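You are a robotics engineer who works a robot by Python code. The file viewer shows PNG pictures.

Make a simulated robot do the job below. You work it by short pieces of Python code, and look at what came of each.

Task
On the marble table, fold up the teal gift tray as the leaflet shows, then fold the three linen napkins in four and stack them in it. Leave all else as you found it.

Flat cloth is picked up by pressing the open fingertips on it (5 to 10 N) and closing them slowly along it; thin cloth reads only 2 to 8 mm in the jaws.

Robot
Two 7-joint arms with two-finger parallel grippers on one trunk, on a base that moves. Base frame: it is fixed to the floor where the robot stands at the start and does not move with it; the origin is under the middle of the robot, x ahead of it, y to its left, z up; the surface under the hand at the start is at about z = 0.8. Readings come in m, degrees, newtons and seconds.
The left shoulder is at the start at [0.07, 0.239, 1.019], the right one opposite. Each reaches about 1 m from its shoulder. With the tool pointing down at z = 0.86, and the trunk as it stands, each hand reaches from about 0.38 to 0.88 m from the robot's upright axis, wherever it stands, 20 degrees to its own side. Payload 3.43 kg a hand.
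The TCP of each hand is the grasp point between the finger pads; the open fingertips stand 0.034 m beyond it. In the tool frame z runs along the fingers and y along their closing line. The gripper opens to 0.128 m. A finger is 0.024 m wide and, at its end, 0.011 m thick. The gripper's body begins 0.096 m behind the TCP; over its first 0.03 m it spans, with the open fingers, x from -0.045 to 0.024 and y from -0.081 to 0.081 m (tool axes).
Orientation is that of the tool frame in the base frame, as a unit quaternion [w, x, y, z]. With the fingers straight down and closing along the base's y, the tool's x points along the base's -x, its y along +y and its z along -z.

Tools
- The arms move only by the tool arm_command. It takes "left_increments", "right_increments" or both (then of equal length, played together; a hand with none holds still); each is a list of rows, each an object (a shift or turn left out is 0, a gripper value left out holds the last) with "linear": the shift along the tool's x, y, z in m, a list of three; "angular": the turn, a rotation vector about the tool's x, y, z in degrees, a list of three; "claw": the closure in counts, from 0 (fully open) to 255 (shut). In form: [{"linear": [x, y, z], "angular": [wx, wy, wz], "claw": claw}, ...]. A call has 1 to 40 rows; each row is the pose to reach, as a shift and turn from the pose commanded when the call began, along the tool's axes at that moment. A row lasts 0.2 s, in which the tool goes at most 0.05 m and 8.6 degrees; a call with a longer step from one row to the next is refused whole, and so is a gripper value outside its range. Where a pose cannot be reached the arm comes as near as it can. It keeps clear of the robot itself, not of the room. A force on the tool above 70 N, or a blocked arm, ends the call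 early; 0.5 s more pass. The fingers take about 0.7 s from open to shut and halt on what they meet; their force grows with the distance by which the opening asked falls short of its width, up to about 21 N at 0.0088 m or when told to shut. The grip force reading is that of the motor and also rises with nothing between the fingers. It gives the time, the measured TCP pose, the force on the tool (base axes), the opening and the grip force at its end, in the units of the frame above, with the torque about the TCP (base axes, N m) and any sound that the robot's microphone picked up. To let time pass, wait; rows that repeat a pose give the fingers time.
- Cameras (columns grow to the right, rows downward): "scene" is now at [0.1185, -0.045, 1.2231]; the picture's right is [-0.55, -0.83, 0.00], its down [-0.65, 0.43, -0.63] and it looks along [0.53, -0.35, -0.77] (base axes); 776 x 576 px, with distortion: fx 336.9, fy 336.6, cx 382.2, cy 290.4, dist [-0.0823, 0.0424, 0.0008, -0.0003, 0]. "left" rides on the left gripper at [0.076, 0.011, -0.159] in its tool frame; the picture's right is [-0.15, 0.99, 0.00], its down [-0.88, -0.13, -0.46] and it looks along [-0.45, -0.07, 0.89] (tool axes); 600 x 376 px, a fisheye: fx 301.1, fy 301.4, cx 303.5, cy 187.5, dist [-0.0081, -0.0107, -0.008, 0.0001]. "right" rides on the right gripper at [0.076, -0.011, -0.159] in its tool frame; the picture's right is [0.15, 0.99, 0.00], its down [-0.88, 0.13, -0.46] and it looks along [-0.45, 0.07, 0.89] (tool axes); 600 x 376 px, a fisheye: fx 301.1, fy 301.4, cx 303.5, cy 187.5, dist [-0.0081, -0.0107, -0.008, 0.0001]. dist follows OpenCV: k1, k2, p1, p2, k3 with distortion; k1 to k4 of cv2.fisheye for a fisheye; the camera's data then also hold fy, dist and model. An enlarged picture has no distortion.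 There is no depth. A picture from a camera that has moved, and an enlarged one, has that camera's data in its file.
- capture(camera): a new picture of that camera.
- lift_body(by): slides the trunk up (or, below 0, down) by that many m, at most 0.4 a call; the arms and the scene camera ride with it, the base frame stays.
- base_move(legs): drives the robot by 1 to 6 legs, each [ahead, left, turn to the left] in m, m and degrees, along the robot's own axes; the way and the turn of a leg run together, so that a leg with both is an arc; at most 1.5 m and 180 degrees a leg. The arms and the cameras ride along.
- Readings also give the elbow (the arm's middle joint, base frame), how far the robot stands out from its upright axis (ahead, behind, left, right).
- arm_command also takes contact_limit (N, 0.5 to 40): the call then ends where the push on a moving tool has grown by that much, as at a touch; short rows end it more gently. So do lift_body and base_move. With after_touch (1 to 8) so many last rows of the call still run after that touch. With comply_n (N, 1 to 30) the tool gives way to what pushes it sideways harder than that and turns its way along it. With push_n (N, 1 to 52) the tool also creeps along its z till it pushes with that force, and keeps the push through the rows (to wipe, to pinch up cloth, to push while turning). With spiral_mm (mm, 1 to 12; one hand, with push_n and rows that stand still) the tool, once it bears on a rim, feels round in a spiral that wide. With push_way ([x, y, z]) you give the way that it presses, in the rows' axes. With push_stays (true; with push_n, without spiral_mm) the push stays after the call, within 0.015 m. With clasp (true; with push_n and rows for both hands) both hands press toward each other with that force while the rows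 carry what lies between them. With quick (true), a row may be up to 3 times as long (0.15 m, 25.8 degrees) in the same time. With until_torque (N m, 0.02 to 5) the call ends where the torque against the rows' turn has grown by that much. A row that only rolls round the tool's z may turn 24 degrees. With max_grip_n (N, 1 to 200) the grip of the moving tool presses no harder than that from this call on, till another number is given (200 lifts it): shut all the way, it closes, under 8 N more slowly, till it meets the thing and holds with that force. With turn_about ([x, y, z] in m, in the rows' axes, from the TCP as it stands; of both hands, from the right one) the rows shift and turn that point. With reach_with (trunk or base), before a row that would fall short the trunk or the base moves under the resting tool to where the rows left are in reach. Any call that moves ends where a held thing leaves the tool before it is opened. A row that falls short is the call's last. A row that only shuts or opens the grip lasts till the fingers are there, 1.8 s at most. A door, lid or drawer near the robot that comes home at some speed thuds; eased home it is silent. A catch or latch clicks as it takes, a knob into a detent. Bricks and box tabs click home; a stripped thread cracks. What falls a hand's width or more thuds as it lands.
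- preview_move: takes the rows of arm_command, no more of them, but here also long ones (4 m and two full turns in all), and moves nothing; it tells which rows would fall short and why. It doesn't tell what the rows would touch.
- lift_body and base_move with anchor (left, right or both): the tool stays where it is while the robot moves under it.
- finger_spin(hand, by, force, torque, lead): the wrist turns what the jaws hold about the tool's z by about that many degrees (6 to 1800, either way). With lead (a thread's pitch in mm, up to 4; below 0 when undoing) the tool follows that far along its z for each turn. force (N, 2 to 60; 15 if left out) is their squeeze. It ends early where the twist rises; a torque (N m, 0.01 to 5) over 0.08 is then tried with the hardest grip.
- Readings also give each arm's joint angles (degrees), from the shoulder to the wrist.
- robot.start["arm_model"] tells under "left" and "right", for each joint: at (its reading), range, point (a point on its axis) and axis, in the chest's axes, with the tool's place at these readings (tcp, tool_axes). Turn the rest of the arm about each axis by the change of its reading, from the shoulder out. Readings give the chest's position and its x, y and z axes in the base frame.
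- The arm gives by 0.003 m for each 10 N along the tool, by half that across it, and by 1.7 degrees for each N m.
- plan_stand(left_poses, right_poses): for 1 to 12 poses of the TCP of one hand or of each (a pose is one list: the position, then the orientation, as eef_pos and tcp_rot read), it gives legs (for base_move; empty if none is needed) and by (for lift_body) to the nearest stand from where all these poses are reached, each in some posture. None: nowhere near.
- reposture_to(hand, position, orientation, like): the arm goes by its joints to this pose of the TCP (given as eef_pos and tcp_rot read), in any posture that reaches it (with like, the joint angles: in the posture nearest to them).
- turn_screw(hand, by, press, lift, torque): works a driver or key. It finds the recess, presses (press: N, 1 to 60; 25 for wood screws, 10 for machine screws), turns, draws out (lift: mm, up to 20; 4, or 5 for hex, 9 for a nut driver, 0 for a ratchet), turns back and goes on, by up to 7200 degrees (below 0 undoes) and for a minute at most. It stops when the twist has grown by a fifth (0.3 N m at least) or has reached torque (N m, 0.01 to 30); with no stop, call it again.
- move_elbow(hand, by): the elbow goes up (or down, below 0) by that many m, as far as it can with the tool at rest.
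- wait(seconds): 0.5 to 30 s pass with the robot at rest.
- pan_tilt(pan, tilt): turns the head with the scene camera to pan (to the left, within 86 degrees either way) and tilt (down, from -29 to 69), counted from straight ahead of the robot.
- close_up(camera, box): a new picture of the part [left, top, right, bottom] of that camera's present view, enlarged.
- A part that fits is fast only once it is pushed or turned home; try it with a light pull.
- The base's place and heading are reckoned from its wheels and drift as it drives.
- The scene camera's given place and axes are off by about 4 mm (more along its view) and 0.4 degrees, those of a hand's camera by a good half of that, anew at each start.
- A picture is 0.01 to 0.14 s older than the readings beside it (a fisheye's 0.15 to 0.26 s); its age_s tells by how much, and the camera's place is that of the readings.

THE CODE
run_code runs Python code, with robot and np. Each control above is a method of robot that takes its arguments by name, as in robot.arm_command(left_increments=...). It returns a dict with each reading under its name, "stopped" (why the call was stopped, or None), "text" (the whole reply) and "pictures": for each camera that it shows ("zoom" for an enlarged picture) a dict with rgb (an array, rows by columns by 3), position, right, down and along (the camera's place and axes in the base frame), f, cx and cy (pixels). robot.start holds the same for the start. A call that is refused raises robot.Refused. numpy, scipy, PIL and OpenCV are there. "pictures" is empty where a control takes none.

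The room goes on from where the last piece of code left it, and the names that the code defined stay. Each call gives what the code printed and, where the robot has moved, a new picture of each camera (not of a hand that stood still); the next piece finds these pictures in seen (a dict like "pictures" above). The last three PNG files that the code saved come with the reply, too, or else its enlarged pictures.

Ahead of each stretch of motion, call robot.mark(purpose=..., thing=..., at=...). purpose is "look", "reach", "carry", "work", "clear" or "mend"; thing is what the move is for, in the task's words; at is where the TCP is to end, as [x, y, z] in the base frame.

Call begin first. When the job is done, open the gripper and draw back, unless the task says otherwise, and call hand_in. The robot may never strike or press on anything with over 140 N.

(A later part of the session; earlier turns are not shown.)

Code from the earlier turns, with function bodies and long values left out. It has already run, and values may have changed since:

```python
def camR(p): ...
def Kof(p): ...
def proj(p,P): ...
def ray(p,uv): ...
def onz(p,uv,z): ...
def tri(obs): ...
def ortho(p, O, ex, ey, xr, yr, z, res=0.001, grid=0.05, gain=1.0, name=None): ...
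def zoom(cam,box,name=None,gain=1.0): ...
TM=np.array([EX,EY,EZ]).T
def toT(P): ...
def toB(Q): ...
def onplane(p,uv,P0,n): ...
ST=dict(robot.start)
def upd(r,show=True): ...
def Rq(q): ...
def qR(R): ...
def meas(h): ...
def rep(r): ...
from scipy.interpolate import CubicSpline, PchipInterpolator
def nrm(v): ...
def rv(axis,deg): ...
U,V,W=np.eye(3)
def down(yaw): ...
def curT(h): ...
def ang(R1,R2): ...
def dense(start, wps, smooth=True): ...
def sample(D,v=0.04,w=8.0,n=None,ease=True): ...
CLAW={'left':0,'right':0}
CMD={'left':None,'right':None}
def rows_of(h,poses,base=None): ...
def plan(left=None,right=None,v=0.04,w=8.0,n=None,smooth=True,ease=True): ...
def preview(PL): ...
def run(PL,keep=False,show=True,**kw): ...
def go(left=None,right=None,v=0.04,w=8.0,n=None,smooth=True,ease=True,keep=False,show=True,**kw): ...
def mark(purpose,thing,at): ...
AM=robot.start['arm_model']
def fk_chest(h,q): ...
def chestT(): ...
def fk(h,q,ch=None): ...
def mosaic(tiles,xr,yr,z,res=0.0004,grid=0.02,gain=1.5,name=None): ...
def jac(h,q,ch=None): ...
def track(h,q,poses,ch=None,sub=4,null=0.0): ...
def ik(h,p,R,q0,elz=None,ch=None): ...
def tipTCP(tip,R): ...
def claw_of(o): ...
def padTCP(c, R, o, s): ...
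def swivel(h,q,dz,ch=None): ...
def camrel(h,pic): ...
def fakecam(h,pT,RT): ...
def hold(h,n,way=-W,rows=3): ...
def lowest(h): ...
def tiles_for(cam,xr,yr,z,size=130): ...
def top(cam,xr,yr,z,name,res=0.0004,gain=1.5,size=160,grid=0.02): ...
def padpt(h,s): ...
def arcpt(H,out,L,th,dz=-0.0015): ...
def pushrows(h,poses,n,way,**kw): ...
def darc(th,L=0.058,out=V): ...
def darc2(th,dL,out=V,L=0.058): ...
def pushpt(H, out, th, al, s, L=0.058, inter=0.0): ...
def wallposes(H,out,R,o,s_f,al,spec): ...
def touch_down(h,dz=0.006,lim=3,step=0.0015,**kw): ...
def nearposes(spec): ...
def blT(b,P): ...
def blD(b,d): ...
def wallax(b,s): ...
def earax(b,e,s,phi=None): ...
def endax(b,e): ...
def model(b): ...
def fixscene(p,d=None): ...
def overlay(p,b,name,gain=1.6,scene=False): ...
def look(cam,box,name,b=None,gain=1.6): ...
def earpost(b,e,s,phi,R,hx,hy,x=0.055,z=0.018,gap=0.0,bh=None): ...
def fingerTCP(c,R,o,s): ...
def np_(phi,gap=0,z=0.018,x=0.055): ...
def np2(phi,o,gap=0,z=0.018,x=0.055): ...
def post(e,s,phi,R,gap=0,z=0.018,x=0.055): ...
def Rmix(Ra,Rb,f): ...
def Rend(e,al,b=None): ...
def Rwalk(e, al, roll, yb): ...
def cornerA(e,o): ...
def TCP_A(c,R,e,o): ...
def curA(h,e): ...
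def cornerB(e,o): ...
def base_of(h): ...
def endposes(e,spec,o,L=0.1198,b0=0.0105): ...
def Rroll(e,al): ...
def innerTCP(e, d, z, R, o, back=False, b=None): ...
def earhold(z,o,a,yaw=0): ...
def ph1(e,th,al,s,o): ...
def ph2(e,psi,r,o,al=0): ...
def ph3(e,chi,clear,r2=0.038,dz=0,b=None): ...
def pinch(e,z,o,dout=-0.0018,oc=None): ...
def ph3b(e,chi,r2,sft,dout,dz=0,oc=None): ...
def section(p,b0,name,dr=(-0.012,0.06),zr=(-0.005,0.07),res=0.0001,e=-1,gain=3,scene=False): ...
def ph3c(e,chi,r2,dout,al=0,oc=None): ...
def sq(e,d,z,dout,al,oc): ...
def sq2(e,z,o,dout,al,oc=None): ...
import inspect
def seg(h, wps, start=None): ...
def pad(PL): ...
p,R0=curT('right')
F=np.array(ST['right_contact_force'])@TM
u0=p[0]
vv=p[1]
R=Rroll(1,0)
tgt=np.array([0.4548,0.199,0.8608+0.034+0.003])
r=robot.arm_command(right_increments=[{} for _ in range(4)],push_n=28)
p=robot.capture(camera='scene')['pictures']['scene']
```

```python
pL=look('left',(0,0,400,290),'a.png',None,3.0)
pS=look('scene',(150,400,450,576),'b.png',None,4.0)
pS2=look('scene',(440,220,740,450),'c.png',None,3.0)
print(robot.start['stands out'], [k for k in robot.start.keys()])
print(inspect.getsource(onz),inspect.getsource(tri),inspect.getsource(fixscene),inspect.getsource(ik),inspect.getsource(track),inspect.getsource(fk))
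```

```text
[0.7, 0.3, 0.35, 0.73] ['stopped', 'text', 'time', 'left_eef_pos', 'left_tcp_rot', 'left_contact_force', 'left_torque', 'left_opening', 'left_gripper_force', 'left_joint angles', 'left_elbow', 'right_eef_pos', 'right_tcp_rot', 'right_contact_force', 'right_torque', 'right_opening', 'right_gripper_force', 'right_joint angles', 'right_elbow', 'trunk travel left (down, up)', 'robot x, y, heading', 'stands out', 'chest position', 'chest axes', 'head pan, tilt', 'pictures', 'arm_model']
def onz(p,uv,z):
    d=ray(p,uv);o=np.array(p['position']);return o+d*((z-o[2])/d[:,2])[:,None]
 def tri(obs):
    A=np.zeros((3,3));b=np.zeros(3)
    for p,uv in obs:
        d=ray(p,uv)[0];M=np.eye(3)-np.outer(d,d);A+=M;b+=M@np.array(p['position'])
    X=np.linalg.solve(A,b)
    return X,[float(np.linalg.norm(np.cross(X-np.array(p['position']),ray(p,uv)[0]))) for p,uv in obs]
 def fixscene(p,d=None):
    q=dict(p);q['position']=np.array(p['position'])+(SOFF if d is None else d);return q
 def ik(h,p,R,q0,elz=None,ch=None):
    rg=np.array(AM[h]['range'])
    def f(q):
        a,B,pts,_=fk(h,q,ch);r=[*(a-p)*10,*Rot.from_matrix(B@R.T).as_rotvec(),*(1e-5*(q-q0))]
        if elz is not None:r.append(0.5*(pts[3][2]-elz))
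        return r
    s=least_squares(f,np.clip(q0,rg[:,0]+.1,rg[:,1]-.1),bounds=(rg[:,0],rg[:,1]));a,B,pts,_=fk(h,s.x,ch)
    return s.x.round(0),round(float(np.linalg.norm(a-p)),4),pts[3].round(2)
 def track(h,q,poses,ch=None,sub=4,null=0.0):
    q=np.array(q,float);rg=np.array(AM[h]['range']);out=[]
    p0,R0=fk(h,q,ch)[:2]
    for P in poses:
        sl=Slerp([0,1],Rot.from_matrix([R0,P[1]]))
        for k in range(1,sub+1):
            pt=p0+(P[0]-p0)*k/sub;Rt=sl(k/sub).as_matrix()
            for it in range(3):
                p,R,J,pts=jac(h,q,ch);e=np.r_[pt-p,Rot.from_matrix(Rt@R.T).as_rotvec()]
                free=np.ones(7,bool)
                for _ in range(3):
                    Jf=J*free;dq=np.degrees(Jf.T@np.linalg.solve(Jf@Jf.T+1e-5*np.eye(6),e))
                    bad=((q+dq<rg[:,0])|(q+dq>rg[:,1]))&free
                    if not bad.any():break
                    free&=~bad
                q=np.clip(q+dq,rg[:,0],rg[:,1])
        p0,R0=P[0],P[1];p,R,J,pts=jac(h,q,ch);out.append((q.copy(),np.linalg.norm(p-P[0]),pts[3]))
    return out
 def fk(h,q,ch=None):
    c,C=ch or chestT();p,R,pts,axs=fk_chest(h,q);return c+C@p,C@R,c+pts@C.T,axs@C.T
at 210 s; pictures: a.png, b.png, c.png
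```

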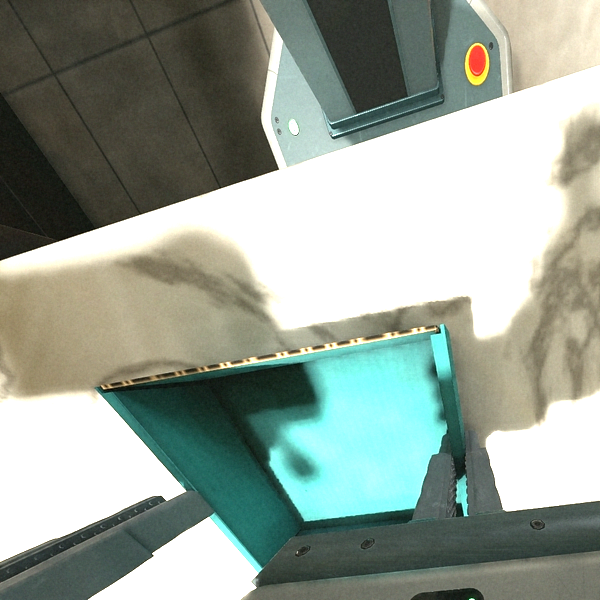

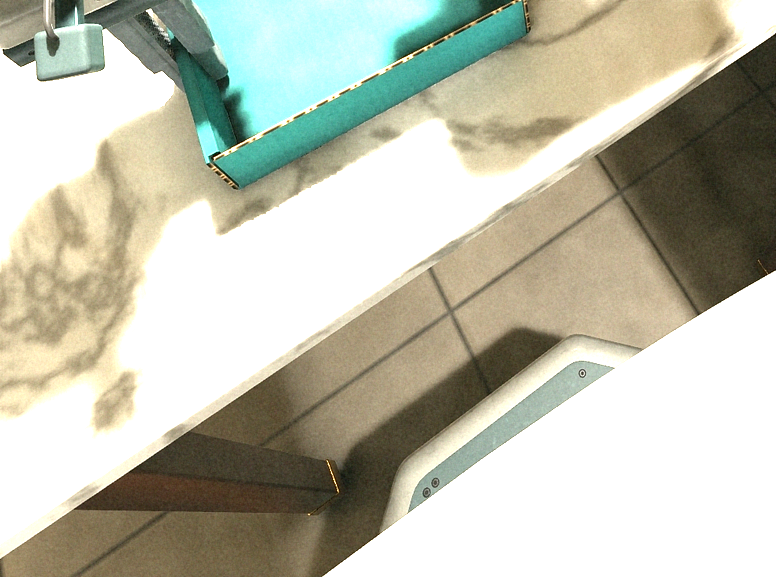

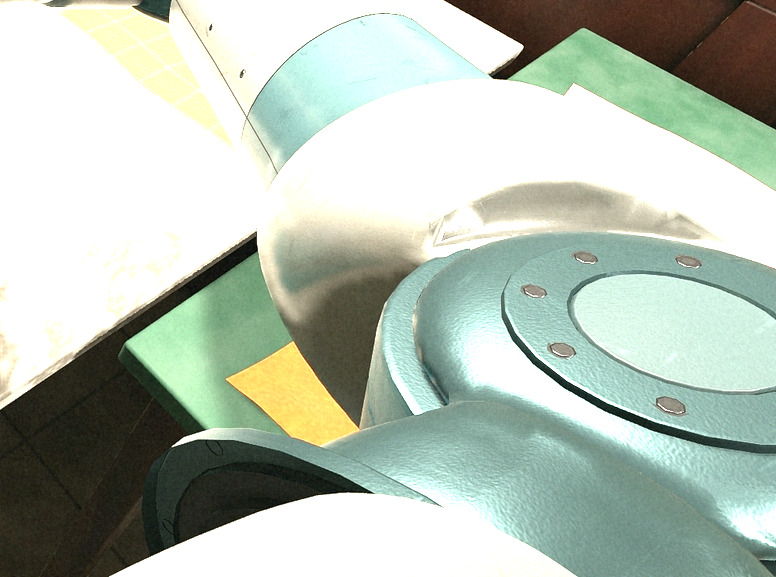

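```python
f=fixscene(pS)
print('leg foot',toT(onz(f,np.array([[330,460],[340,490],[310,514]]),0.0)).round(3))
for z in(0.15,0.2,0.25,0.3):
    print(z,'base front',toT(onz(f,np.array([[400,462],[575,334],[640,349],[380,530]]),z)).round(3).tolist())
    print('   base sides',toT(onz(pL,np.array([[262,115],[277,30],[280,165],[508,33],[512,90]]),z)).round(3).tolist())
    print('   column',toT(onz(pL,np.array([[331,138],[442,103]]),z)).round(3).tolist())
f2=fixscene(pS2)
for z in(0.7,0.75,0.8):
    print(z,'green',toT(onz(f2,np.array([[125,345],[583,28],[205,428]]),z)).round(3).tolist())
print('green leg foot',toT(onz(f,np.array([[762,265]]),0.0)).round(3))
c,C=chestT();print(c,C.round(3))
print(AM['left']['range'],AM['right']['range'])
```

```text
leg foot [[0.056 0.075 0.   ]
 [0.056 0.038 0.   ]
 [0.014 0.036 0.   ]]
0.15 base front [[0.155, 0.002, 0.15], [0.401, 0.001, 0.15], [0.462, -0.058, 0.15], [0.11, -0.043, 0.15]]
   base sides [[0.6, -0.462, 0.15], [0.499, -0.56, 0.15], [0.602, -0.38, 0.15], [-0.0, -0.465, 0.15], [-0.004, -0.389, 0.15]]
   column [[0.45, -0.398, 0.15], [0.163, -0.4, 0.15]]
0.2 base front [[0.162, -0.004, 0.2], [0.398, -0.005, 0.2], [0.457, -0.062, 0.2], [0.119, -0.047, 0.2]]
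   base sides [[0.577, -0.427, 0.2], [0.482, -0.52, 0.2], [0.578, -0.35, 0.2], [0.012, -0.431, 0.2], [0.009, -0.359, 0.2]]
   column [[0.436, -0.367, 0.2], [0.165, -0.369, 0.2]]
0.25 base front [[0.169, -0.011, 0.25], [0.395, -0.012, 0.25], [0.452, -0.067, 0.25], [0.128, -0.052, 0.25]]
   base sides [[0.554, -0.393, 0.25], [0.465, -0.48, 0.25], [0.555, -0.321, 0.25], [0.024, -0.396, 0.25], [0.021, -0.328, 0.25]]
   column [[0.421, -0.336, 0.25], [0.168, -0.338, 0.25]]
0.3 base front [[0.176, -0.018, 0.3], [0.392, -0.018, 0.3], [0.447, -0.071, 0.3], [0.136, -0.057, 0.3]]
   base sides [[0.531, -0.358, 0.3], [0.448, -0.439, 0.3], [0.532, -0.291, 0.3], [0.036, -0.361, 0.3], [0.033, -0.298, 0.3]]
   column [[0.407, -0.306, 0.3], [0.17, -0.308, 0.3]]
0.7 green [[0.745, 0.016, 0.7], [1.592, 0.028, 0.7], [0.746, -0.084, 0.7]]
0.75 green [[0.716, 0.003, 0.75], [1.504, 0.015, 0.75], [0.717, -0.09, 0.75]]
0.8 green [[0.687, -0.009, 0.8], [1.415, 0.001, 0.8], [0.688, -0.095, 0.8]]
green leg foot [[ 0.695 -0.056  0.   ]]
[ 0.2866 -0.2826  1.1987] [[-0.013 -1.     0.   ]
 [ 1.    -0.013  0.001]
 [-0.001  0.     1.   ]]
[[-66.0, 170.0], [-23.0, 147.0], [-147.0, 147.0], [2.0, 144.0], [-164.0, 164.0], [-115.0, 115.0], [-172.0, 172.0]] [[-66.0, 170.0], [-23.0, 147.0], [-147.0, 147.0], [2.0, 144.0], [-164.0, 164.0], [-115.0, 115.0], [-172.0, 172.0]]
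at 210 s; pictures: none, as the robot has not moved
```

```python
def qof(h): return np.array(ST[h+'_joint angles'],float)
def showtrack(PL,q=None,every=2,ch=None):
    out={}
    for h,P in PL.items():
        T=track(h,qof(h) if q is None else q[h],P,ch);out[h]=T[-1][0]
        for i,(qq,er,el) in enumerate(T):
            if i%every==0 or i==len(T)-1: print(h[0],i,P[i][0].round(3),qq.round(0),round(er,4),'elb',el.round(2))
    return out
def leafdist(h,q,ch=None):
    # least distance of the arm's centre line and the hand's corners from the leaflet sheet
    p,R,pts,_=fk(h,q,ch)
    S=np.array([[u,0.47+0.16*t,1.06-0.26*t] for u in np.linspace(0.41,0.85,23) for t in np.linspace(0,1,14)])
    wr=p-0.236*R[:,2]
    A=np.vstack([np.linspace(pts[3],wr,15),np.linspace(wr,p-0.13*R[:,2],5)])
    d1=np.linalg.norm(A[:,None]-S[None],axis=2).min()-0.06
    H=np.array([p+R@np.array(c) for c in [(x,y,z) for x in(-.045,.024) for y in(-.081,.081) for z in(-.096,-.14)]+[(.105,y,z) for y in(-.03,.03) for z in(-.13,-.19)]+[(-.07,y,z) for y in(-.03,.03) for z in(-.12,-.18)]+[(0,0,.034)]])
    d2=np.linalg.norm(H[:,None]-S[None],axis=2).min()
    return round(float(d1),3),round(float(d2),3)
NL=np.array([0.068,0.371]);NR=np.array([0.338,0.384])
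ex=(NR-NL)/np.linalg.norm(NR-NL);ey=np.array([-ex[1],ex[0]]);yw=np.degrees(np.arctan2(ex[1],ex[0]));print(yw)
gL=NL+0.017*ex+0.0365*ey;gR=NR-0.022*ex+0.0365*ey
RL=down(180+yw);RR=down(yw)
pl,Rl0=curT('left');pr,Rr0=curT('right')
CMD['left']=(pl+[0,0,-0.007],Rl0);CMD['right']=(pr+[0,0,-0.011],Rr0)
oP=0.045
L0=seg('left',[(pl+[0,0,0.002],Rl0,claw_of(0.026),1)])
L1=sample(dense(L0[-1],[(pl+[0,0,0.045],Rl0,claw_of(0.034)),(pl+[-0.003,0.01,0.072],Rmix(Rl0,RL,0.05),claw_of(oP)),(np.r_[0.16,0.30,0.92],Rmix(Rl0,RL,0.55)),(np.r_[gL,0.875],RL)]),0.035,8.2)
R1=sample(dense((*base_of('right'),CLAW['right']),[(pr+[0,0.002,0.018],Rr0),(np.r_[0.39,0.31,0.92],Rmix(Rr0,RR,0.55),claw_of(oP)),(np.r_[gR,0.875],RR)]),0.035,8.2,len(L1)+1)
PL={'left':L0+L1,'right':R1}
preview(PL);qq=showtrack(PL)
print([leafdist(h,qq[h]) for h in qq])
```

```text
2.756556871536524
14 rows: every row is in reach
l 0 [0.22  0.206 0.847] [ 79.  26. -96. 115.  77. -84.  88.] 0.0 elb [-0.12  0.17  1.12]
l 2 [0.219 0.208 0.902] [ 84.  26. -93. 117.  83. -87.  87.] 0.0 elb [-0.12  0.18  1.16]
l 4 [0.205 0.239 0.919] [ 86.  27. -92. 112.  85. -87.  66.] 0.0 elb [-0.13  0.17  1.17]
l 6 [0.182 0.27  0.92 ] [ 87.  29. -92. 108.  86. -87.  43.] 0.0 elb [-0.14  0.17  1.18]
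l 8 [0.156 0.306 0.92 ] [ 87.  31. -93. 102.  87. -86.  19.] 0.0 elb [-0.15  0.16  1.18]
l 10 [0.126 0.349 0.907] [ 86.  31. -93.  93.  87. -85.  -6.] 0.0 elb [-0.15  0.16  1.17]
l 12 [0.091 0.398 0.881] [ 85.  30. -94.  82.  86. -83. -33.] 0.0 elb [-0.15  0.16  1.16]
l 13 [0.083 0.408 0.875] [ 84.  30. -94.  79.  86. -82. -38.] 0.0 elb [-0.15  0.16  1.16]
r 0 [0.455 0.2   0.902] [  69.   42.  -75.  125. -102.   99.   81.] 0.0 elb [0.78 0.11 1.09]
r 2 [0.449 0.216 0.916] [  71.   40.  -73.  122. -101.  100.   92.] 0.0 elb [0.77 0.12 1.09]
r 4 [0.428 0.25  0.919] [  71.   36.  -73.  115. -101.  101.  103.] 0.0 elb [0.74 0.14 1.09]
r 6 [0.402 0.291 0.92 ] [  72.   30.  -72.  106. -103.  102.  114.] 0.0 elb [0.71 0.16 1.09]
r 8 [0.378 0.329 0.918] [  73.   25.  -72.   97. -104.  102.  124.] 0.0 elb [0.67 0.18 1.09]
r 10 [0.351 0.369 0.903] [  73.   20.  -72.   86. -107.  100.  133.] 0.0 elb [0.63 0.19 1.09]
r 12 [0.321 0.411 0.88 ] [  73.   13.  -72.   72. -110.   97.  140.] 0.0 elb [0.58 0.2  1.08]
r 13 [0.314 0.419 0.875] [  73.   11.  -72.   68. -111.   97.  141.] 0.0 elb [0.57 0.2  1.08]
[(0.273, 0.26), (0.048, 0.018)]
at 210 s; pictures: scene
```

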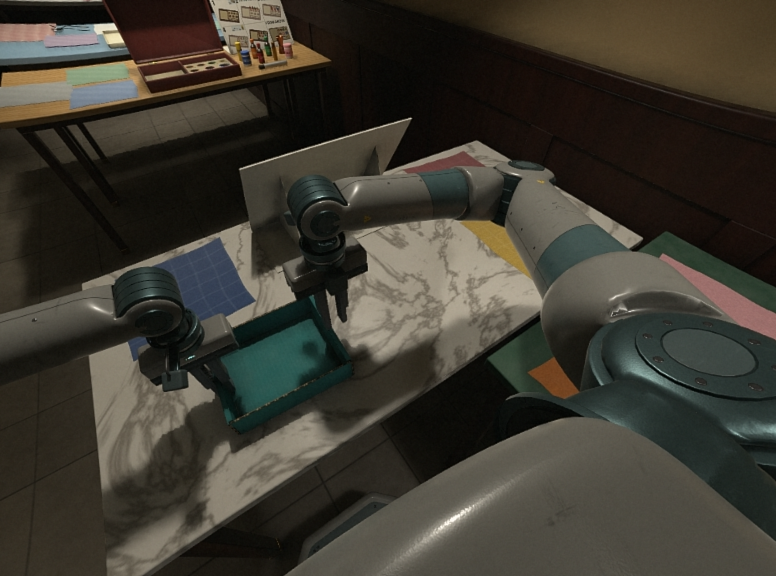

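```python
RR=down(180+yw)
L1=sample(dense(L0[-1],[(pl+[0,0,0.045],Rl0,claw_of(0.034)),(pl+[-0.003,0.01,0.072],Rmix(Rl0,RL,0.05),claw_of(oP)),(np.r_[0.16,0.30,0.92],Rmix(Rl0,RL,0.55)),(np.r_[gL,0.868],RL)]),0.035,8.2,14)
R1=sample(dense((*base_of('right'),CLAW['right']),[(pr+[0,0.002,0.018],Rr0),(np.r_[0.385,0.29,0.922],Rmix(Rr0,RR,0.55),claw_of(oP)),(np.r_[0.33,0.365,0.905],Rmix(Rr0,RR,0.85)),(np.r_[gR,0.868],RR)]),0.035,8.2,len(L1)+1)
PL={'left':L0+L1,'right':R1}
preview(PL)
T=track('right',qof('right'),R1);print([leafdist('right',t[0]) for t in T[-7:]],T[-1][0].round(0))
ok=min(min(leafdist('right',t[0])) for t in T)>0.03 and len(PL['left'])==len(PL['right'])
print(ok)
if ok:
    mark('reach','blue linen napkin: its two near corners',np.r_[gR,0.835])
    r=run(PL)
    top('left',(0.02,0.22),(0.33,0.50),0.801,'a.png',res=0.0003,gain=1.5,grid=0.01)
    top('right',(0.20,0.40),(0.33,0.50),0.801,'b.png',res=0.0003,gain=1.5,grid=0.01)
```

```text
15 rows: every row is in reach
[(0.113, 0.089), (0.099, 0.076), (0.087, 0.071), (0.074, 0.045), (0.062, 0.041), (0.051, 0.038), (0.049, 0.034)] [  78.   12.  -83.   68. -103.   90.  -37.]
True
t 214.1 stopped: None
  l T [0.0825 0.4075 0.8655] x [-1.   -0.05 -0.  ] z [ 0. -0. -1.] F [-0.   0.1  0.1] M [-0.01 -0.01  0.  ] open 0.0451 g 0.1 
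     q [83.5, 30.8, -93.7, 80.7, 85.7, -82.0, -37.7] elb [-0.15  0.16  1.15]
  r T [0.3153 0.4198 0.8657] x [-1.   -0.05 -0.01] z [ 0.01 -0.   -1.  ] F [-0.3 -0.3  0.2] M [ 0.04 -0.07 -0.01] open 0.0437 g 0.2 
     q [77.8, 12.4, -83.0, 69.8, -103.2, 90.3, -35.3] elb [0.58 0.21 1.11]
  > left joints allow a turn about the tool's z of: [130.0, -210.0]
  > right joints allow a turn about the tool's z of: [220.0, -130.0]
at 214 s; pictures: scene, right, left, a.png, b.png
```

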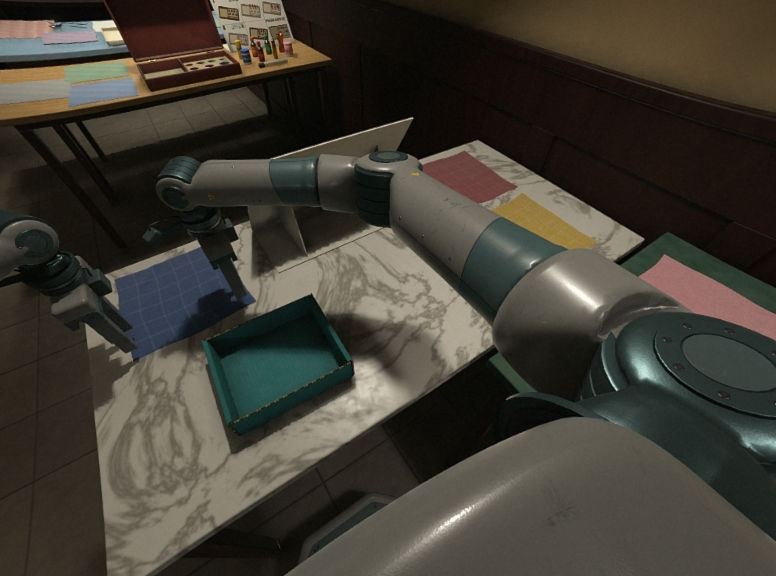

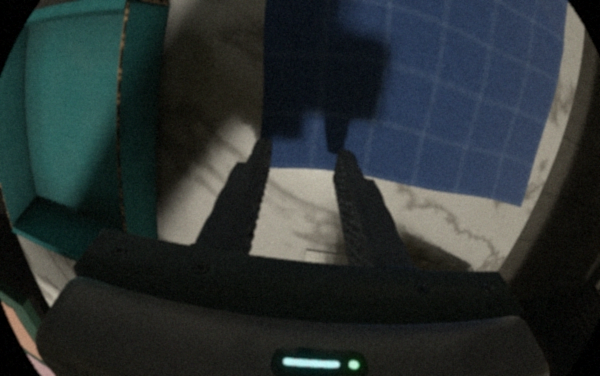

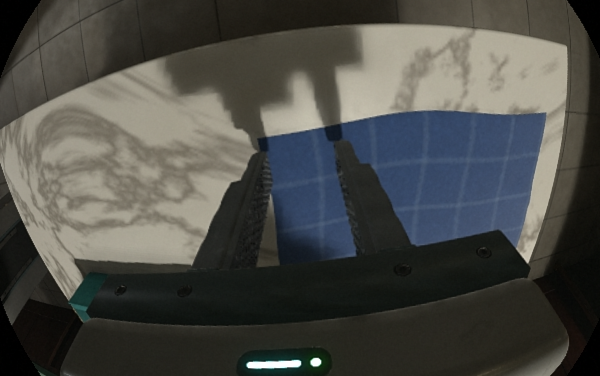

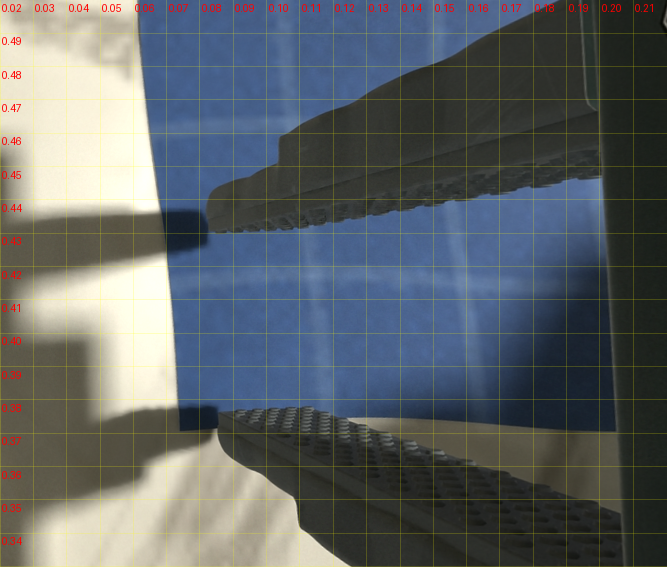

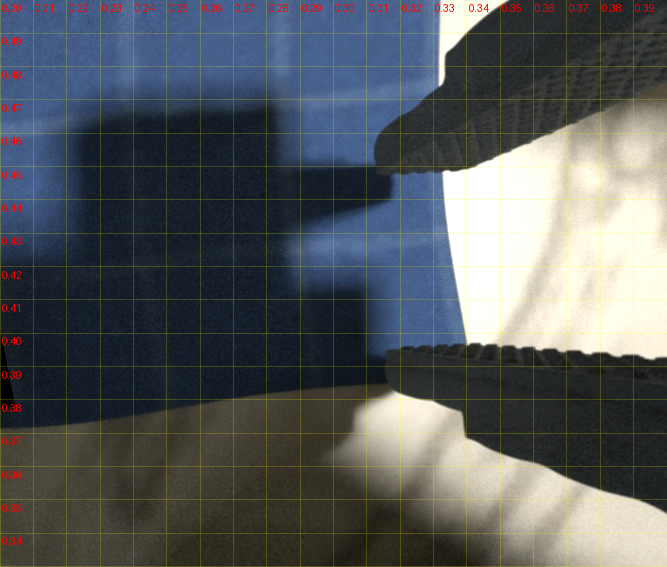

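```python
gL=np.array([0.088,0.4085]);gR=np.array([0.319,0.421])
CMD['left']=CMD['right']=None
mark('reach','blue linen napkin: pinch its two near corners',np.r_[gR,0.835])
r=run({'left':seg('left',[(np.r_[gL,0.847],RL,None,1),(np.r_[gL,0.8375],RL,None,1)]),'right':seg('right',[(np.r_[gR,0.847],RR,None,1),(np.r_[gR,0.8375],RR,None,1)])},show=False)
def pinch(hands,o0=0.045,n=7,steps=(0.038,0.030,0.022,0.014),wait=2,**kw):
    rows=[{} for _ in range(wait)]+[{'claw':int(round(claw_of(o)))} for o in steps]+[{'claw':255}]
    r=robot.arm_command(**{h+'_increments':rows for h in hands},push_n=n,**kw)
    for h in hands: CLAW[h]=255;CMD[h]=None
    return upd(r)
rep(r)
r=pinch(['left','right'])
look('left',(200,80,420,280),'a.png',None,2.5)
look('right',(200,80,420,280),'b.png',None,3.5)
look('scene',(100,230,270,380),'c.png',None,2.5)
```

```text
t 215.1 stopped: None
  l T [0.0885 0.4082 0.8377] x [-1.   -0.05  0.  ] z [-0. -0. -1.] F [-0.5 -1.   0.4] M [ 0.18 -0.08 -0.01] open 0.0451 g 0.1 
     q [81.2, 29.5, -94.2, 79.2, 83.7, -80.2, -37.0] elb [-0.14  0.16  1.14]
  r T [0.3185 0.4209 0.8386] x [-1.   -0.05 -0.01] z [ 0.01  0.   -1.  ] F [0.1 0.3 0.4] M [-0.06  0.02 -0.02] open 0.0437 g 0.1 
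     q [75.8, 12.6, -83.7, 68.8, -104.5, 87.9, -36.2] elb [0.58 0.2  1.1 ]
  > left joints allow a turn about the tool's z of: [130.0, -210.0]
  > right joints allow a turn about the tool's z of: [230.0, -130.0]
t 222.4 stopped: None
  l T [0.0889 0.408  0.8355] x [-1.   -0.05 -0.  ] z [ 0.  0. -1.] F [ 1.  -2.3  8.7] M [0.09 0.   0.  ] open 0.0021 g 21.0 
     q [80.7, 29.5, -93.8, 79.0, 83.5, -80.0, -37.3] elb [-0.14  0.16  1.14]
  r T [0.3188 0.4205 0.8354] x [-1.   -0.05  0.  ] z [-0.  0. -1.] F [-1.2  1.   5.9] M [ 0.07 -0.01  0.  ] open 0.0046 g 3.4 
     q [75.5, 12.6, -83.7, 68.4, -104.4, 87.3, -36.8] elb [0.58 0.2  1.1 ]
  > left joints allow a turn about the tool's z of: [130.0, -210.0]
  > right joints allow a turn about the tool's z of: [230.0, -130.0]
at 222 s; pictures: scene, right, left, a.png, b.png, c.png
```

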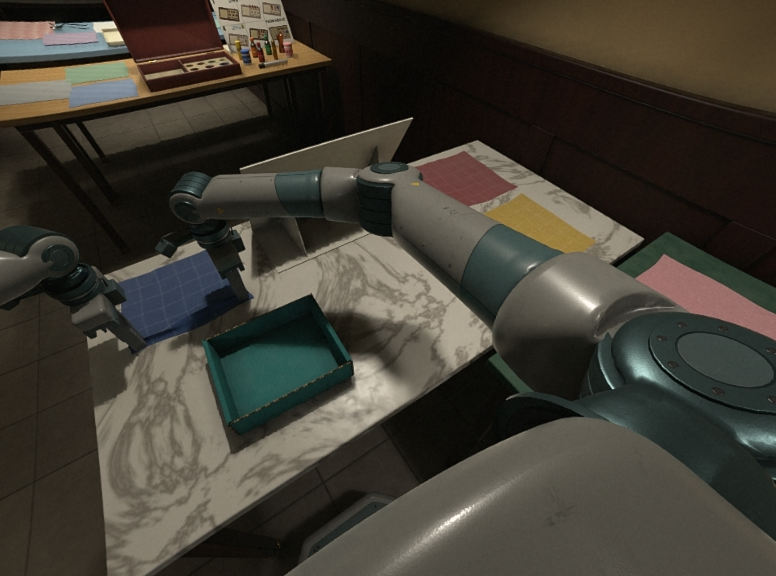

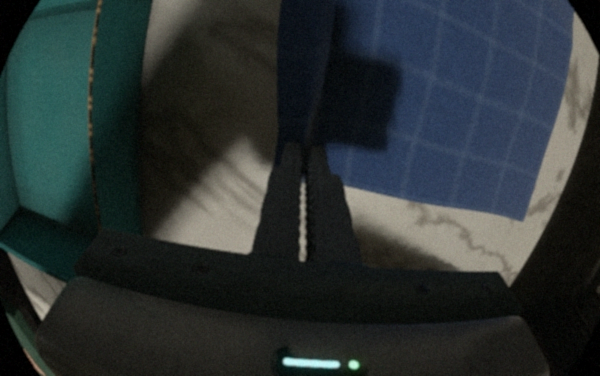

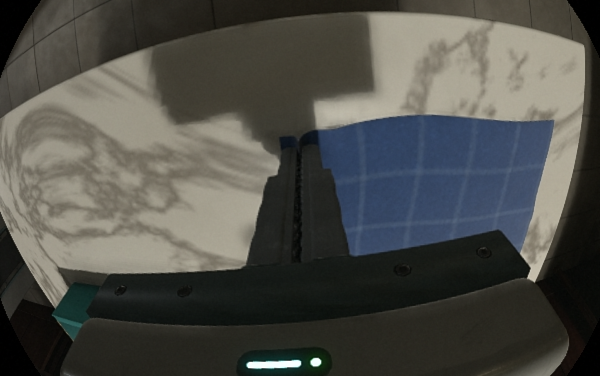

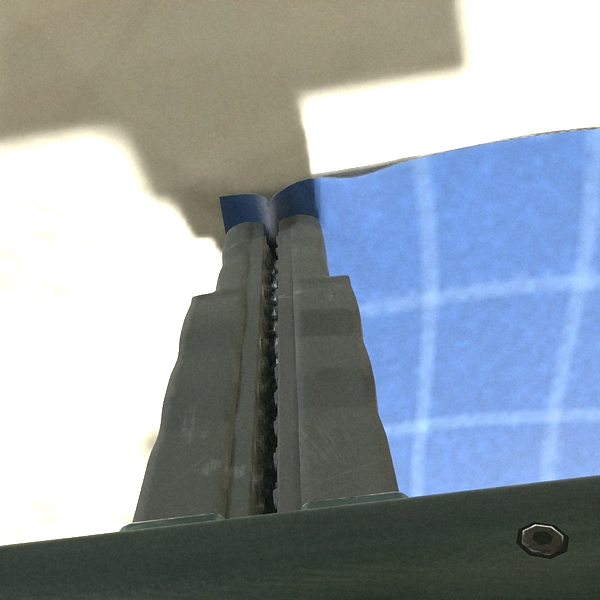

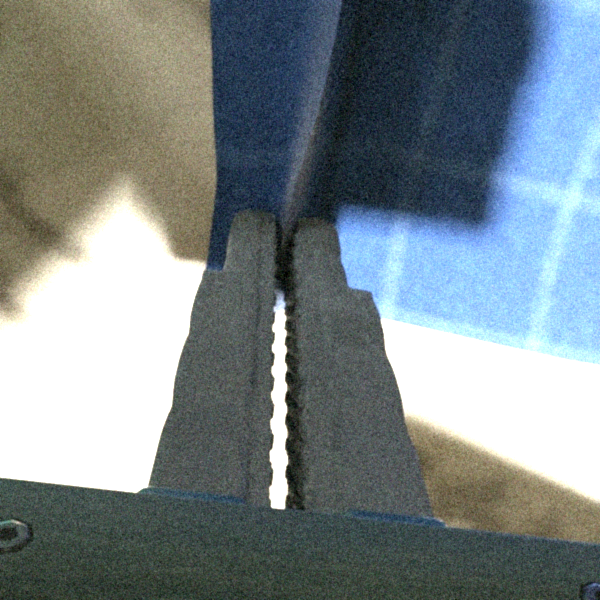

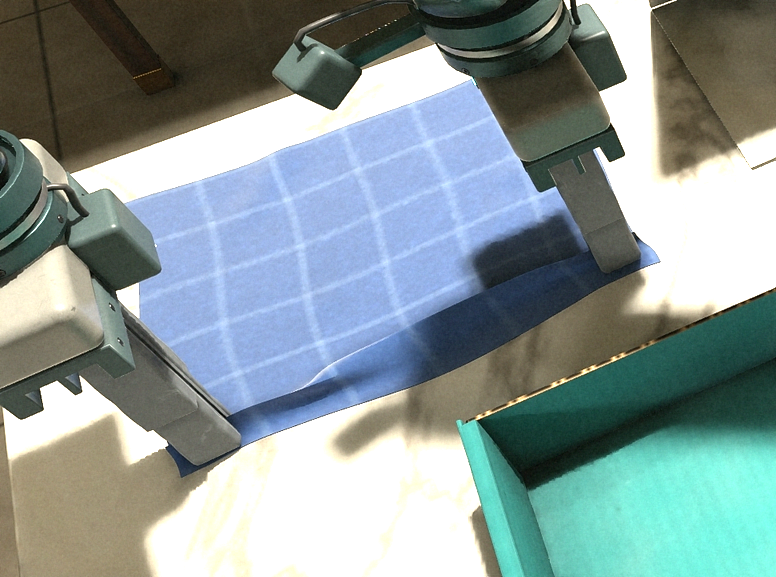

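```python
r=robot.capture(camera='right');print(r['text'][:1500])
```

```text
taken
at 222 s; pictures: none, as the robot has not moved
```

```python
r=upd(robot.wait(seconds=0.5))
```

```text
t 222.9 stopped: None
  l T [0.0889 0.408  0.8355] x [-1.   -0.05 -0.  ] z [ 0.  0. -1.] F [ 0.9 -2.   8.1] M [ 0.1  -0.   -0.01] open 0.0021 g 21.3 
     q [80.7, 29.5, -93.9, 79.0, 83.5, -79.9, -37.3] elb [-0.14  0.16  1.14]
  r T [0.3188 0.4207 0.8354] x [-1.   -0.05  0.  ] z [-0. -0. -1.] F [-0.9 -0.1  5.6] M [-0.06 -0.02 -0.01] open 0.0046 g 3.0 
     q [75.5, 12.6, -83.7, 68.2, -104.3, 87.3, -36.9] elb [0.58 0.2  1.1 ]
at 223 s; pictures: scene
```

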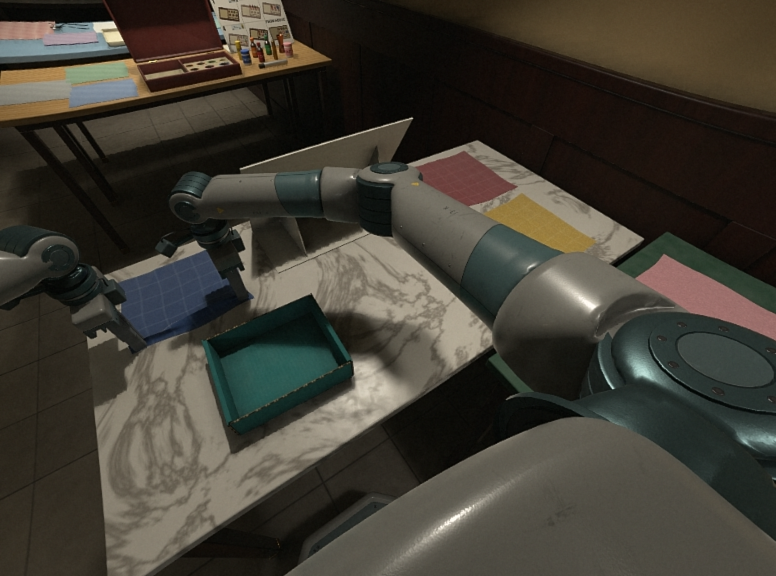

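```python
r=upd(robot.arm_command(right_increments=[{'claw':255}]))
```

```text
t 223.1 stopped: None
  l T [0.0889 0.408  0.8355] x [-1.   -0.05 -0.  ] z [ 0.  0. -1.] F [ 0.9 -2.2  8.4] M [ 0.13 -0.02  0.  ] open 0.0021 g 20.7 
     q [80.7, 29.5, -93.9, 79.0, 83.5, -79.9, -37.3] elb [-0.14  0.16  1.14]
  r T [0.3188 0.4207 0.8354] x [-1.   -0.05  0.  ] z [-0. -0. -1.] F [-0.9 -0.3  5.6] M [-0.01 -0.02 -0.01] open 0.0046 g 3.2 
     q [75.5, 12.5, -83.7, 68.2, -104.3, 87.3, -36.9] elb [0.58 0.2  1.1 ]
  > right joints allow a turn about the tool's z of: [230.0, -130.0]
at 223 s; pictures: scene
```

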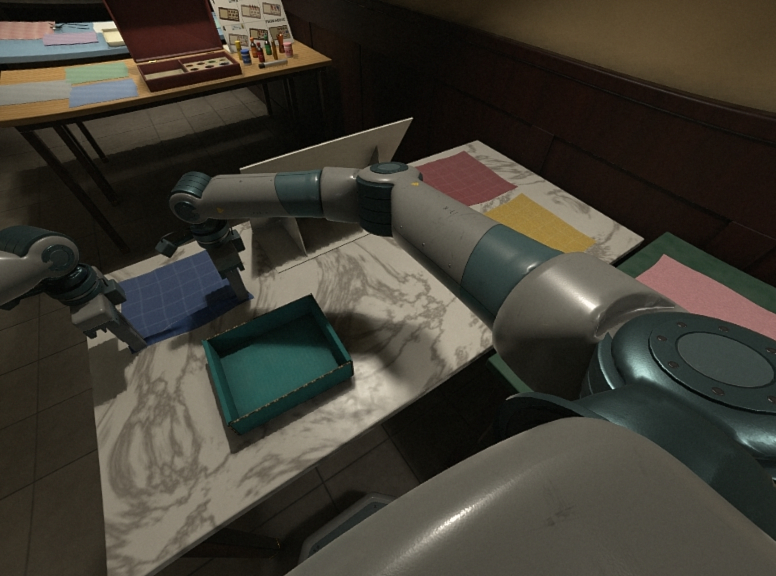

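```python
mark('mend','blue linen napkin: firm up the right pinch',np.r_[gR,0.8355])
r=upd(robot.arm_command(right_increments=[{'linear':[0,0,-0.0015],'claw':232},{'linear':[0,0,-0.0015],'claw':255},{'linear':[0,0,-0.0015],'claw':255}]))
```

```text
t 224.0 stopped: None
  l T [0.0889 0.408  0.8355] x [-1.   -0.05 -0.  ] z [ 0.  0. -1.] F [ 0.6 -2.6  8.6] M [ 0.17 -0.02  0.01] open 0.0021 g 20.6 
     q [80.8, 29.5, -93.9, 79.0, 83.5, -80.0, -37.3] elb [-0.14  0.16  1.14]
  r T [0.3188 0.421  0.8355] x [-1.   -0.05  0.  ] z [-0. -0. -1.] F [-0.8 -0.   3.6] M [-0.01 -0.02  0.  ] open 0.0021 g 20.7 
     q [75.5, 12.5, -83.7, 68.2, -104.3, 87.3, -37.0] elb [0.58 0.2  1.1 ]
  > right joints allow a turn about the tool's z of: [230.0, -130.0]
at 224 s; pictures: scene
```

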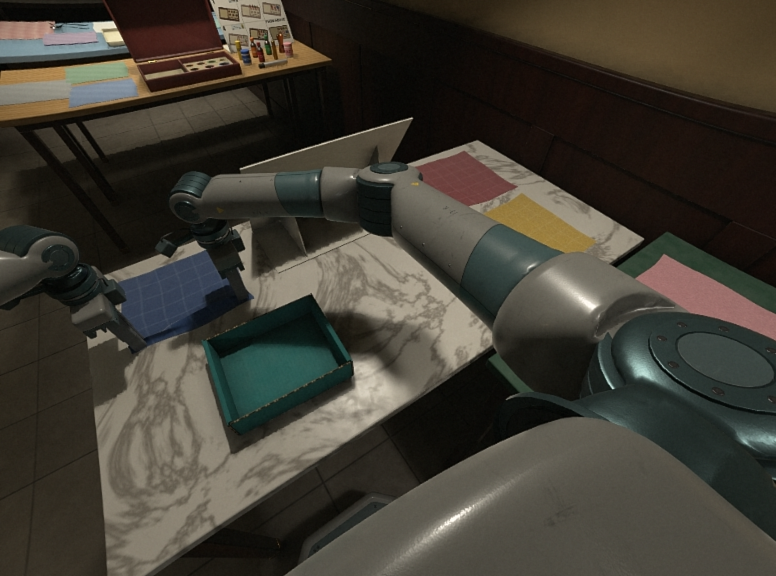

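```python
class Pair:
    # two hands that hold one edge: M = middle between the fingertips, phi = yaw of the edge (left hand -> right hand), tau = lean about the edge
    def __init__(s):
        P={h:curT(h) for h in('left','right')};tip={h:P[h][0]+0.034*P[h][1][:,2] for h in P}
        s.M=(tip['left']+tip['right'])/2;d=tip['right']-tip['left'];s.w=np.linalg.norm(d[:2]);s.phi=np.degrees(np.arctan2(d[1],d[0]))
        s.R={h:rv(W,-s.phi)@P[h][1] for h in P}
    def poses(s,M,phi,tau=0,w=None,claw=None,R=None):
        F=rv(W,phi);w=s.w if w is None else w;out={}
        for h,k in(('left',-1),('right',1)):
            Rh=F@rv(U,tau)@(R or s.R)[h];out[h]=(tipTCP(np.array(M,float)+k*w/2*F[:,0],Rh),Rh,claw)
        return out
    def plan(s,wps,v=0.035,w=7.0,n=None,start=None,ease=True):
        # wps: (M,phi,tau[,width]); sampled in the pair's own coordinates, so the hands keep their spacing
        X=[np.r_[s.M,s.phi,0,s.w] if start is None else np.r_[start[0],start[1],start[2],start[3] if len(start)>3 else s.w]]
        for q in wps: X.append(np.r_[q[0],q[1],q[2],q[3] if len(q)>3 else X[-1][5]])
        X=np.array(X);t=np.r_[0,np.cumsum(np.maximum(np.linalg.norm(np.diff(X[:,:3],axis=0),axis=1)/v,np.abs(np.diff(X[:,3:5],axis=0)).max(1)/w)+1e-6)]
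        D=PchipInterpolator(t,X)(np.linspace(0,t[-1],800))
        d=np.diff(D,axis=0);e=np.r_[0,np.cumsum(np.maximum((np.linalg.norm(d[:,:3],axis=1)+np.radians(np.abs(d[:,3]))*0.12)/v,np.linalg.norm(d[:,3:5],axis=1)/w)+1e-9)]
        N=max(n or 0,int(np.ceil(e[-1]+(1.4 if ease else 0))));st=np.ones(N)
        if ease and N>3: st[0]=0.5;st[-1]=0.35;st[-2]=0.75
        f=np.cumsum(st)/st.sum()*e[-1];Q=np.array([np.interp(f,e,D[:,k]) for k in range(6)]).T
        s.Q=Q;PS=[s.poses(q[:3],q[3],q[4],q[5]) for q in Q]
        return {h:[p[h] for p in PS] for h in('left','right')}
def resync(h,k=0.00042):
    p,R=curT(h);F=np.array(ST[h+'_contact_force'])@TM
    CMD[h]=(p-np.array([0,0,k*max(F[2],0)]) if F[2]>2.5 else p,R)
pr_=Pair();print(pr_.M,pr_.phi,pr_.w)
pr_.R={h:down(180) for h in('left','right')}
resync('left');resync('right')
wp=[([0.203,0.402,0.86],3,0,pr_.w-0.002),([0.215,0.378,0.98],2,8),([0.27,0.345,1.06],0,18),([0.38,0.295,1.088],0,20),([0.53,0.225,1.085],0,14),([0.635,0.175,1.035],0,6)]
PL=pr_.plan(wp,v=0.035)
preview(PL);qq=showtrack(PL,every=3)
T=track('right',qof('right'),PL['right']);print([leafdist('right',t[0]) for t in T[:12]])
```

```text
[0.2038 0.4145 0.8015] 3.2208198281944527 0.23007481198705096
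22 rows: every row is in reach
l 0 [0.089 0.405 0.852] [ 82.  30. -94.  80.  84. -81. -37.] 0.0 elb [-0.14  0.17  1.14]
l 3 [0.092 0.384 0.953] [ 90.  33. -91.  90.  87. -88. -31.] 0.0 elb [-0.17  0.16  1.2 ]
l 6 [0.114 0.358 1.047] [ 97.  35. -88. 102.  86. -90. -22.] 0.0 elb [-0.18  0.15  1.25]
l 9 [0.185 0.32  1.105] [103.  29. -86. 110.  85. -93. -10.] 0.0 elb [-0.14  0.16  1.29]
l 12 [0.278 0.278 1.12 ] [105.  17. -85. 110.  87. -95.   2.] 0.0 elb [-0.06  0.19  1.31]
l 15 [0.372 0.236 1.119] [106.   5. -84. 104.  91. -96.   9.] 0.0 elb [0.04 0.2  1.32]
l 18 [0.464 0.196 1.104] [105.  -8. -84.  94.  94. -96.  11.] 0.0 elb [0.13 0.19 1.31]
l 21 [0.521 0.171 1.069] [101. -16. -85.  86.  95. -94.  11.] 0.0 elb [0.19 0.18 1.28]
r 0 [0.318 0.417 0.852] [  76.   13.  -83.   69. -104.   89.  -37.] 0.0 elb [0.58 0.21 1.1 ]
r 3 [0.32  0.395 0.953] [  83.   17.  -80.   81. -100.   95.  -29.] 0.0 elb [0.61 0.21 1.15]
r 6 [0.342 0.363 1.047] [  89.   23.  -77.   97. -100.   99.  -18.] 0.0 elb [0.65 0.2  1.2 ]
r 9 [0.413 0.32  1.105] [ 93.  34. -73. 113. -99. 102. -13.] 0.0 elb [0.73 0.17 1.23]
r 12 [0.506 0.278 1.12 ] [ 94.  47. -70. 123. -95. 103. -16.] 0.0 elb [0.81 0.11 1.23]
r 15 [0.6   0.236 1.119] [ 93.  62. -67. 126. -89. 103. -26.] 0.0 elb [0.88 0.02 1.23]
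r 18 [0.692 0.196 1.104] [ 91.  75. -66. 125. -84. 103. -39.] 0.0 elb [ 0.93 -0.06  1.22]
r 21 [0.749 0.171 1.069] [ 87.  82. -69. 122. -84. 101. -49.] 0.0 elb [ 0.94 -0.11  1.21]
[(0.044, 0.04), (0.051, 0.037), (0.056, 0.047), (0.063, 0.049), (0.08, 0.054), (0.103, 0.079), (0.128, 0.111), (0.153, 0.124), (0.176, 0.128), (0.195, 0.14), (0.212, 0.154), (0.227, 0.168)]
at 224 s; pictures: scene
```

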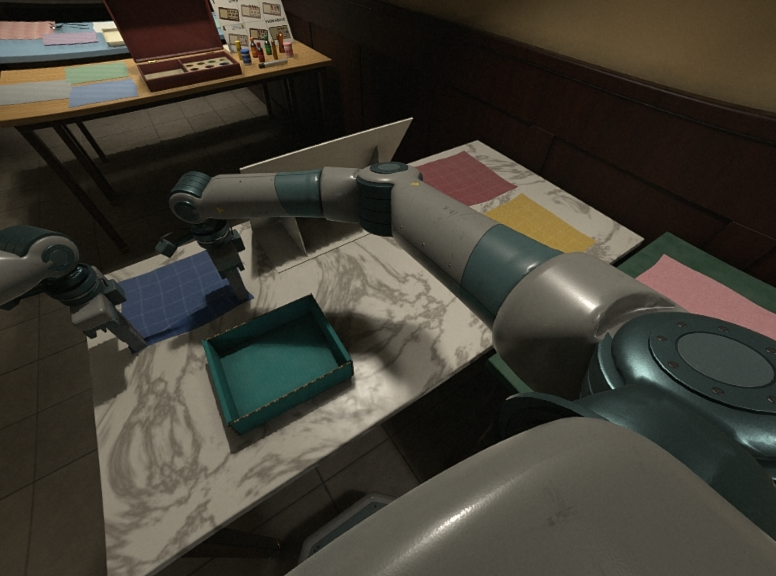

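```python
mark('carry','blue linen napkin: to the free part of the table',PL['right'][-1][0])
r=run(PL,keep=True)
look('scene',(260,150,560,400),'a.png',None,2.0)
```

```text
t 229.8 stopped: None
  l T [0.5204 0.1708 1.0676] x [-1.    0.    0.01] z [-0.01  0.1  -0.99] F [-0.3 -0.1 -0.5] M [ 0.06 -0.05  0.  ] open 0.0021 g 21.0 
     q [101.0, -15.0, -84.3, 87.1, 94.6, -94.7, 11.7] elb [0.18 0.18 1.28]
  r T [0.7489 0.1698 1.0692] x [-1.  0.  0.] z [ 0.    0.1  -0.99] F [-0.4  0.2 -0.4] M [-0.03 -0.07  0.  ] open 0.0021 g 20.7 
     q [91.5, 82.0, -72.7, 123.2, -83.6, 101.2, -47.4] elb [ 0.94 -0.12  1.21]
  > left joints allow a turn about the tool's z of: [180.0, -160.0]
  > right joints allow a turn about the tool's z of: [220.0, -120.0]
at 230 s; pictures: scene, right, left, a.png
```

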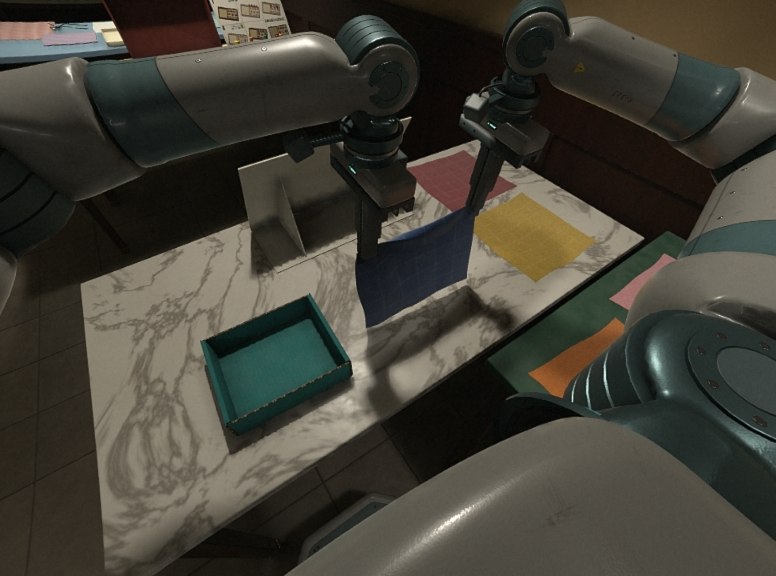

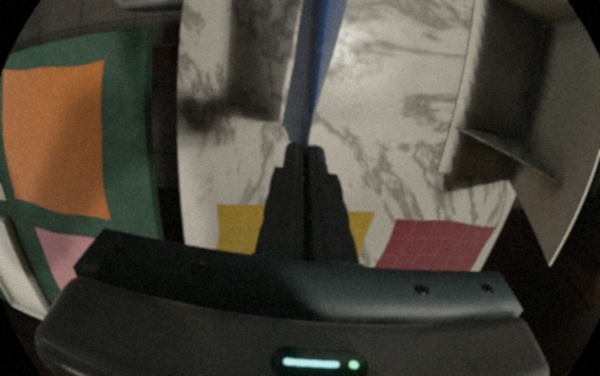

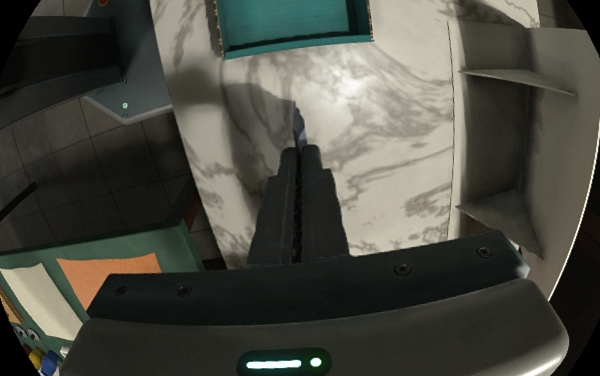

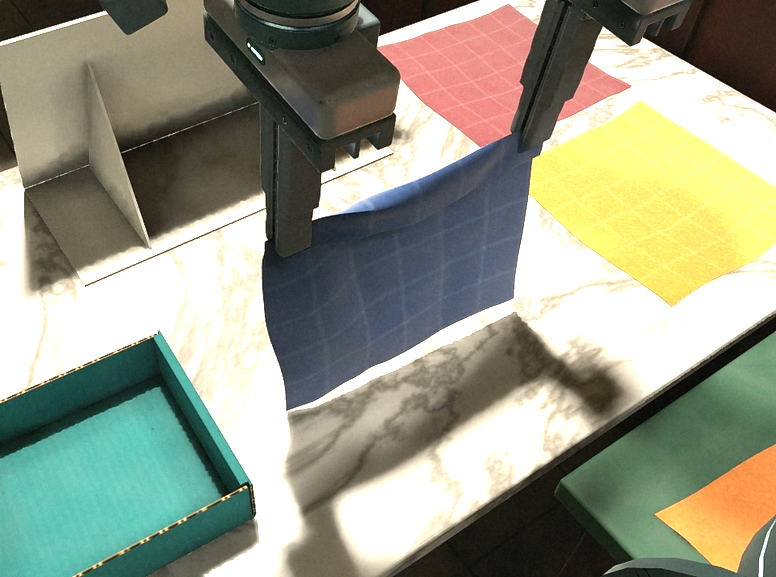

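```python
pz=fixscene(zoom('scene',(260,150,560,400)))
def onv(p,uv,v):
    d=np.array([TM.T@x for x in ray(p,np.array(uv,float))]);o=toT(np.array(p['position']));return o+d*((v-o[1])/d[:,1])[:,None]
for v in(0.16,0.175,0.19): print(v,onv(pz,[[288,410],[400,355],[513,298]],v).round(3).tolist())
top('scene',(0.85,1.30),(0.02,0.70),0.7955,'a.png',res=0.0008,gain=1.4,grid=0.05)
top('right',(0.85,1.15),(0.02,0.70),0.801,'b.png',res=0.0008,gain=1.6,grid=0.05)
look('left',(260,70,340,170),'c.png',None,2.0)
```

```text
0.16 [[0.506, 0.16, 0.848], [0.63, 0.16, 0.84], [0.773, 0.16, 0.833]]
0.175 [[0.514, 0.175, 0.822], [0.644, 0.175, 0.814], [0.794, 0.175, 0.806]]
0.19 [[0.522, 0.19, 0.796], [0.657, 0.19, 0.787], [0.814, 0.19, 0.78]]
at 230 s; pictures: a.png, b.png, c.png
```

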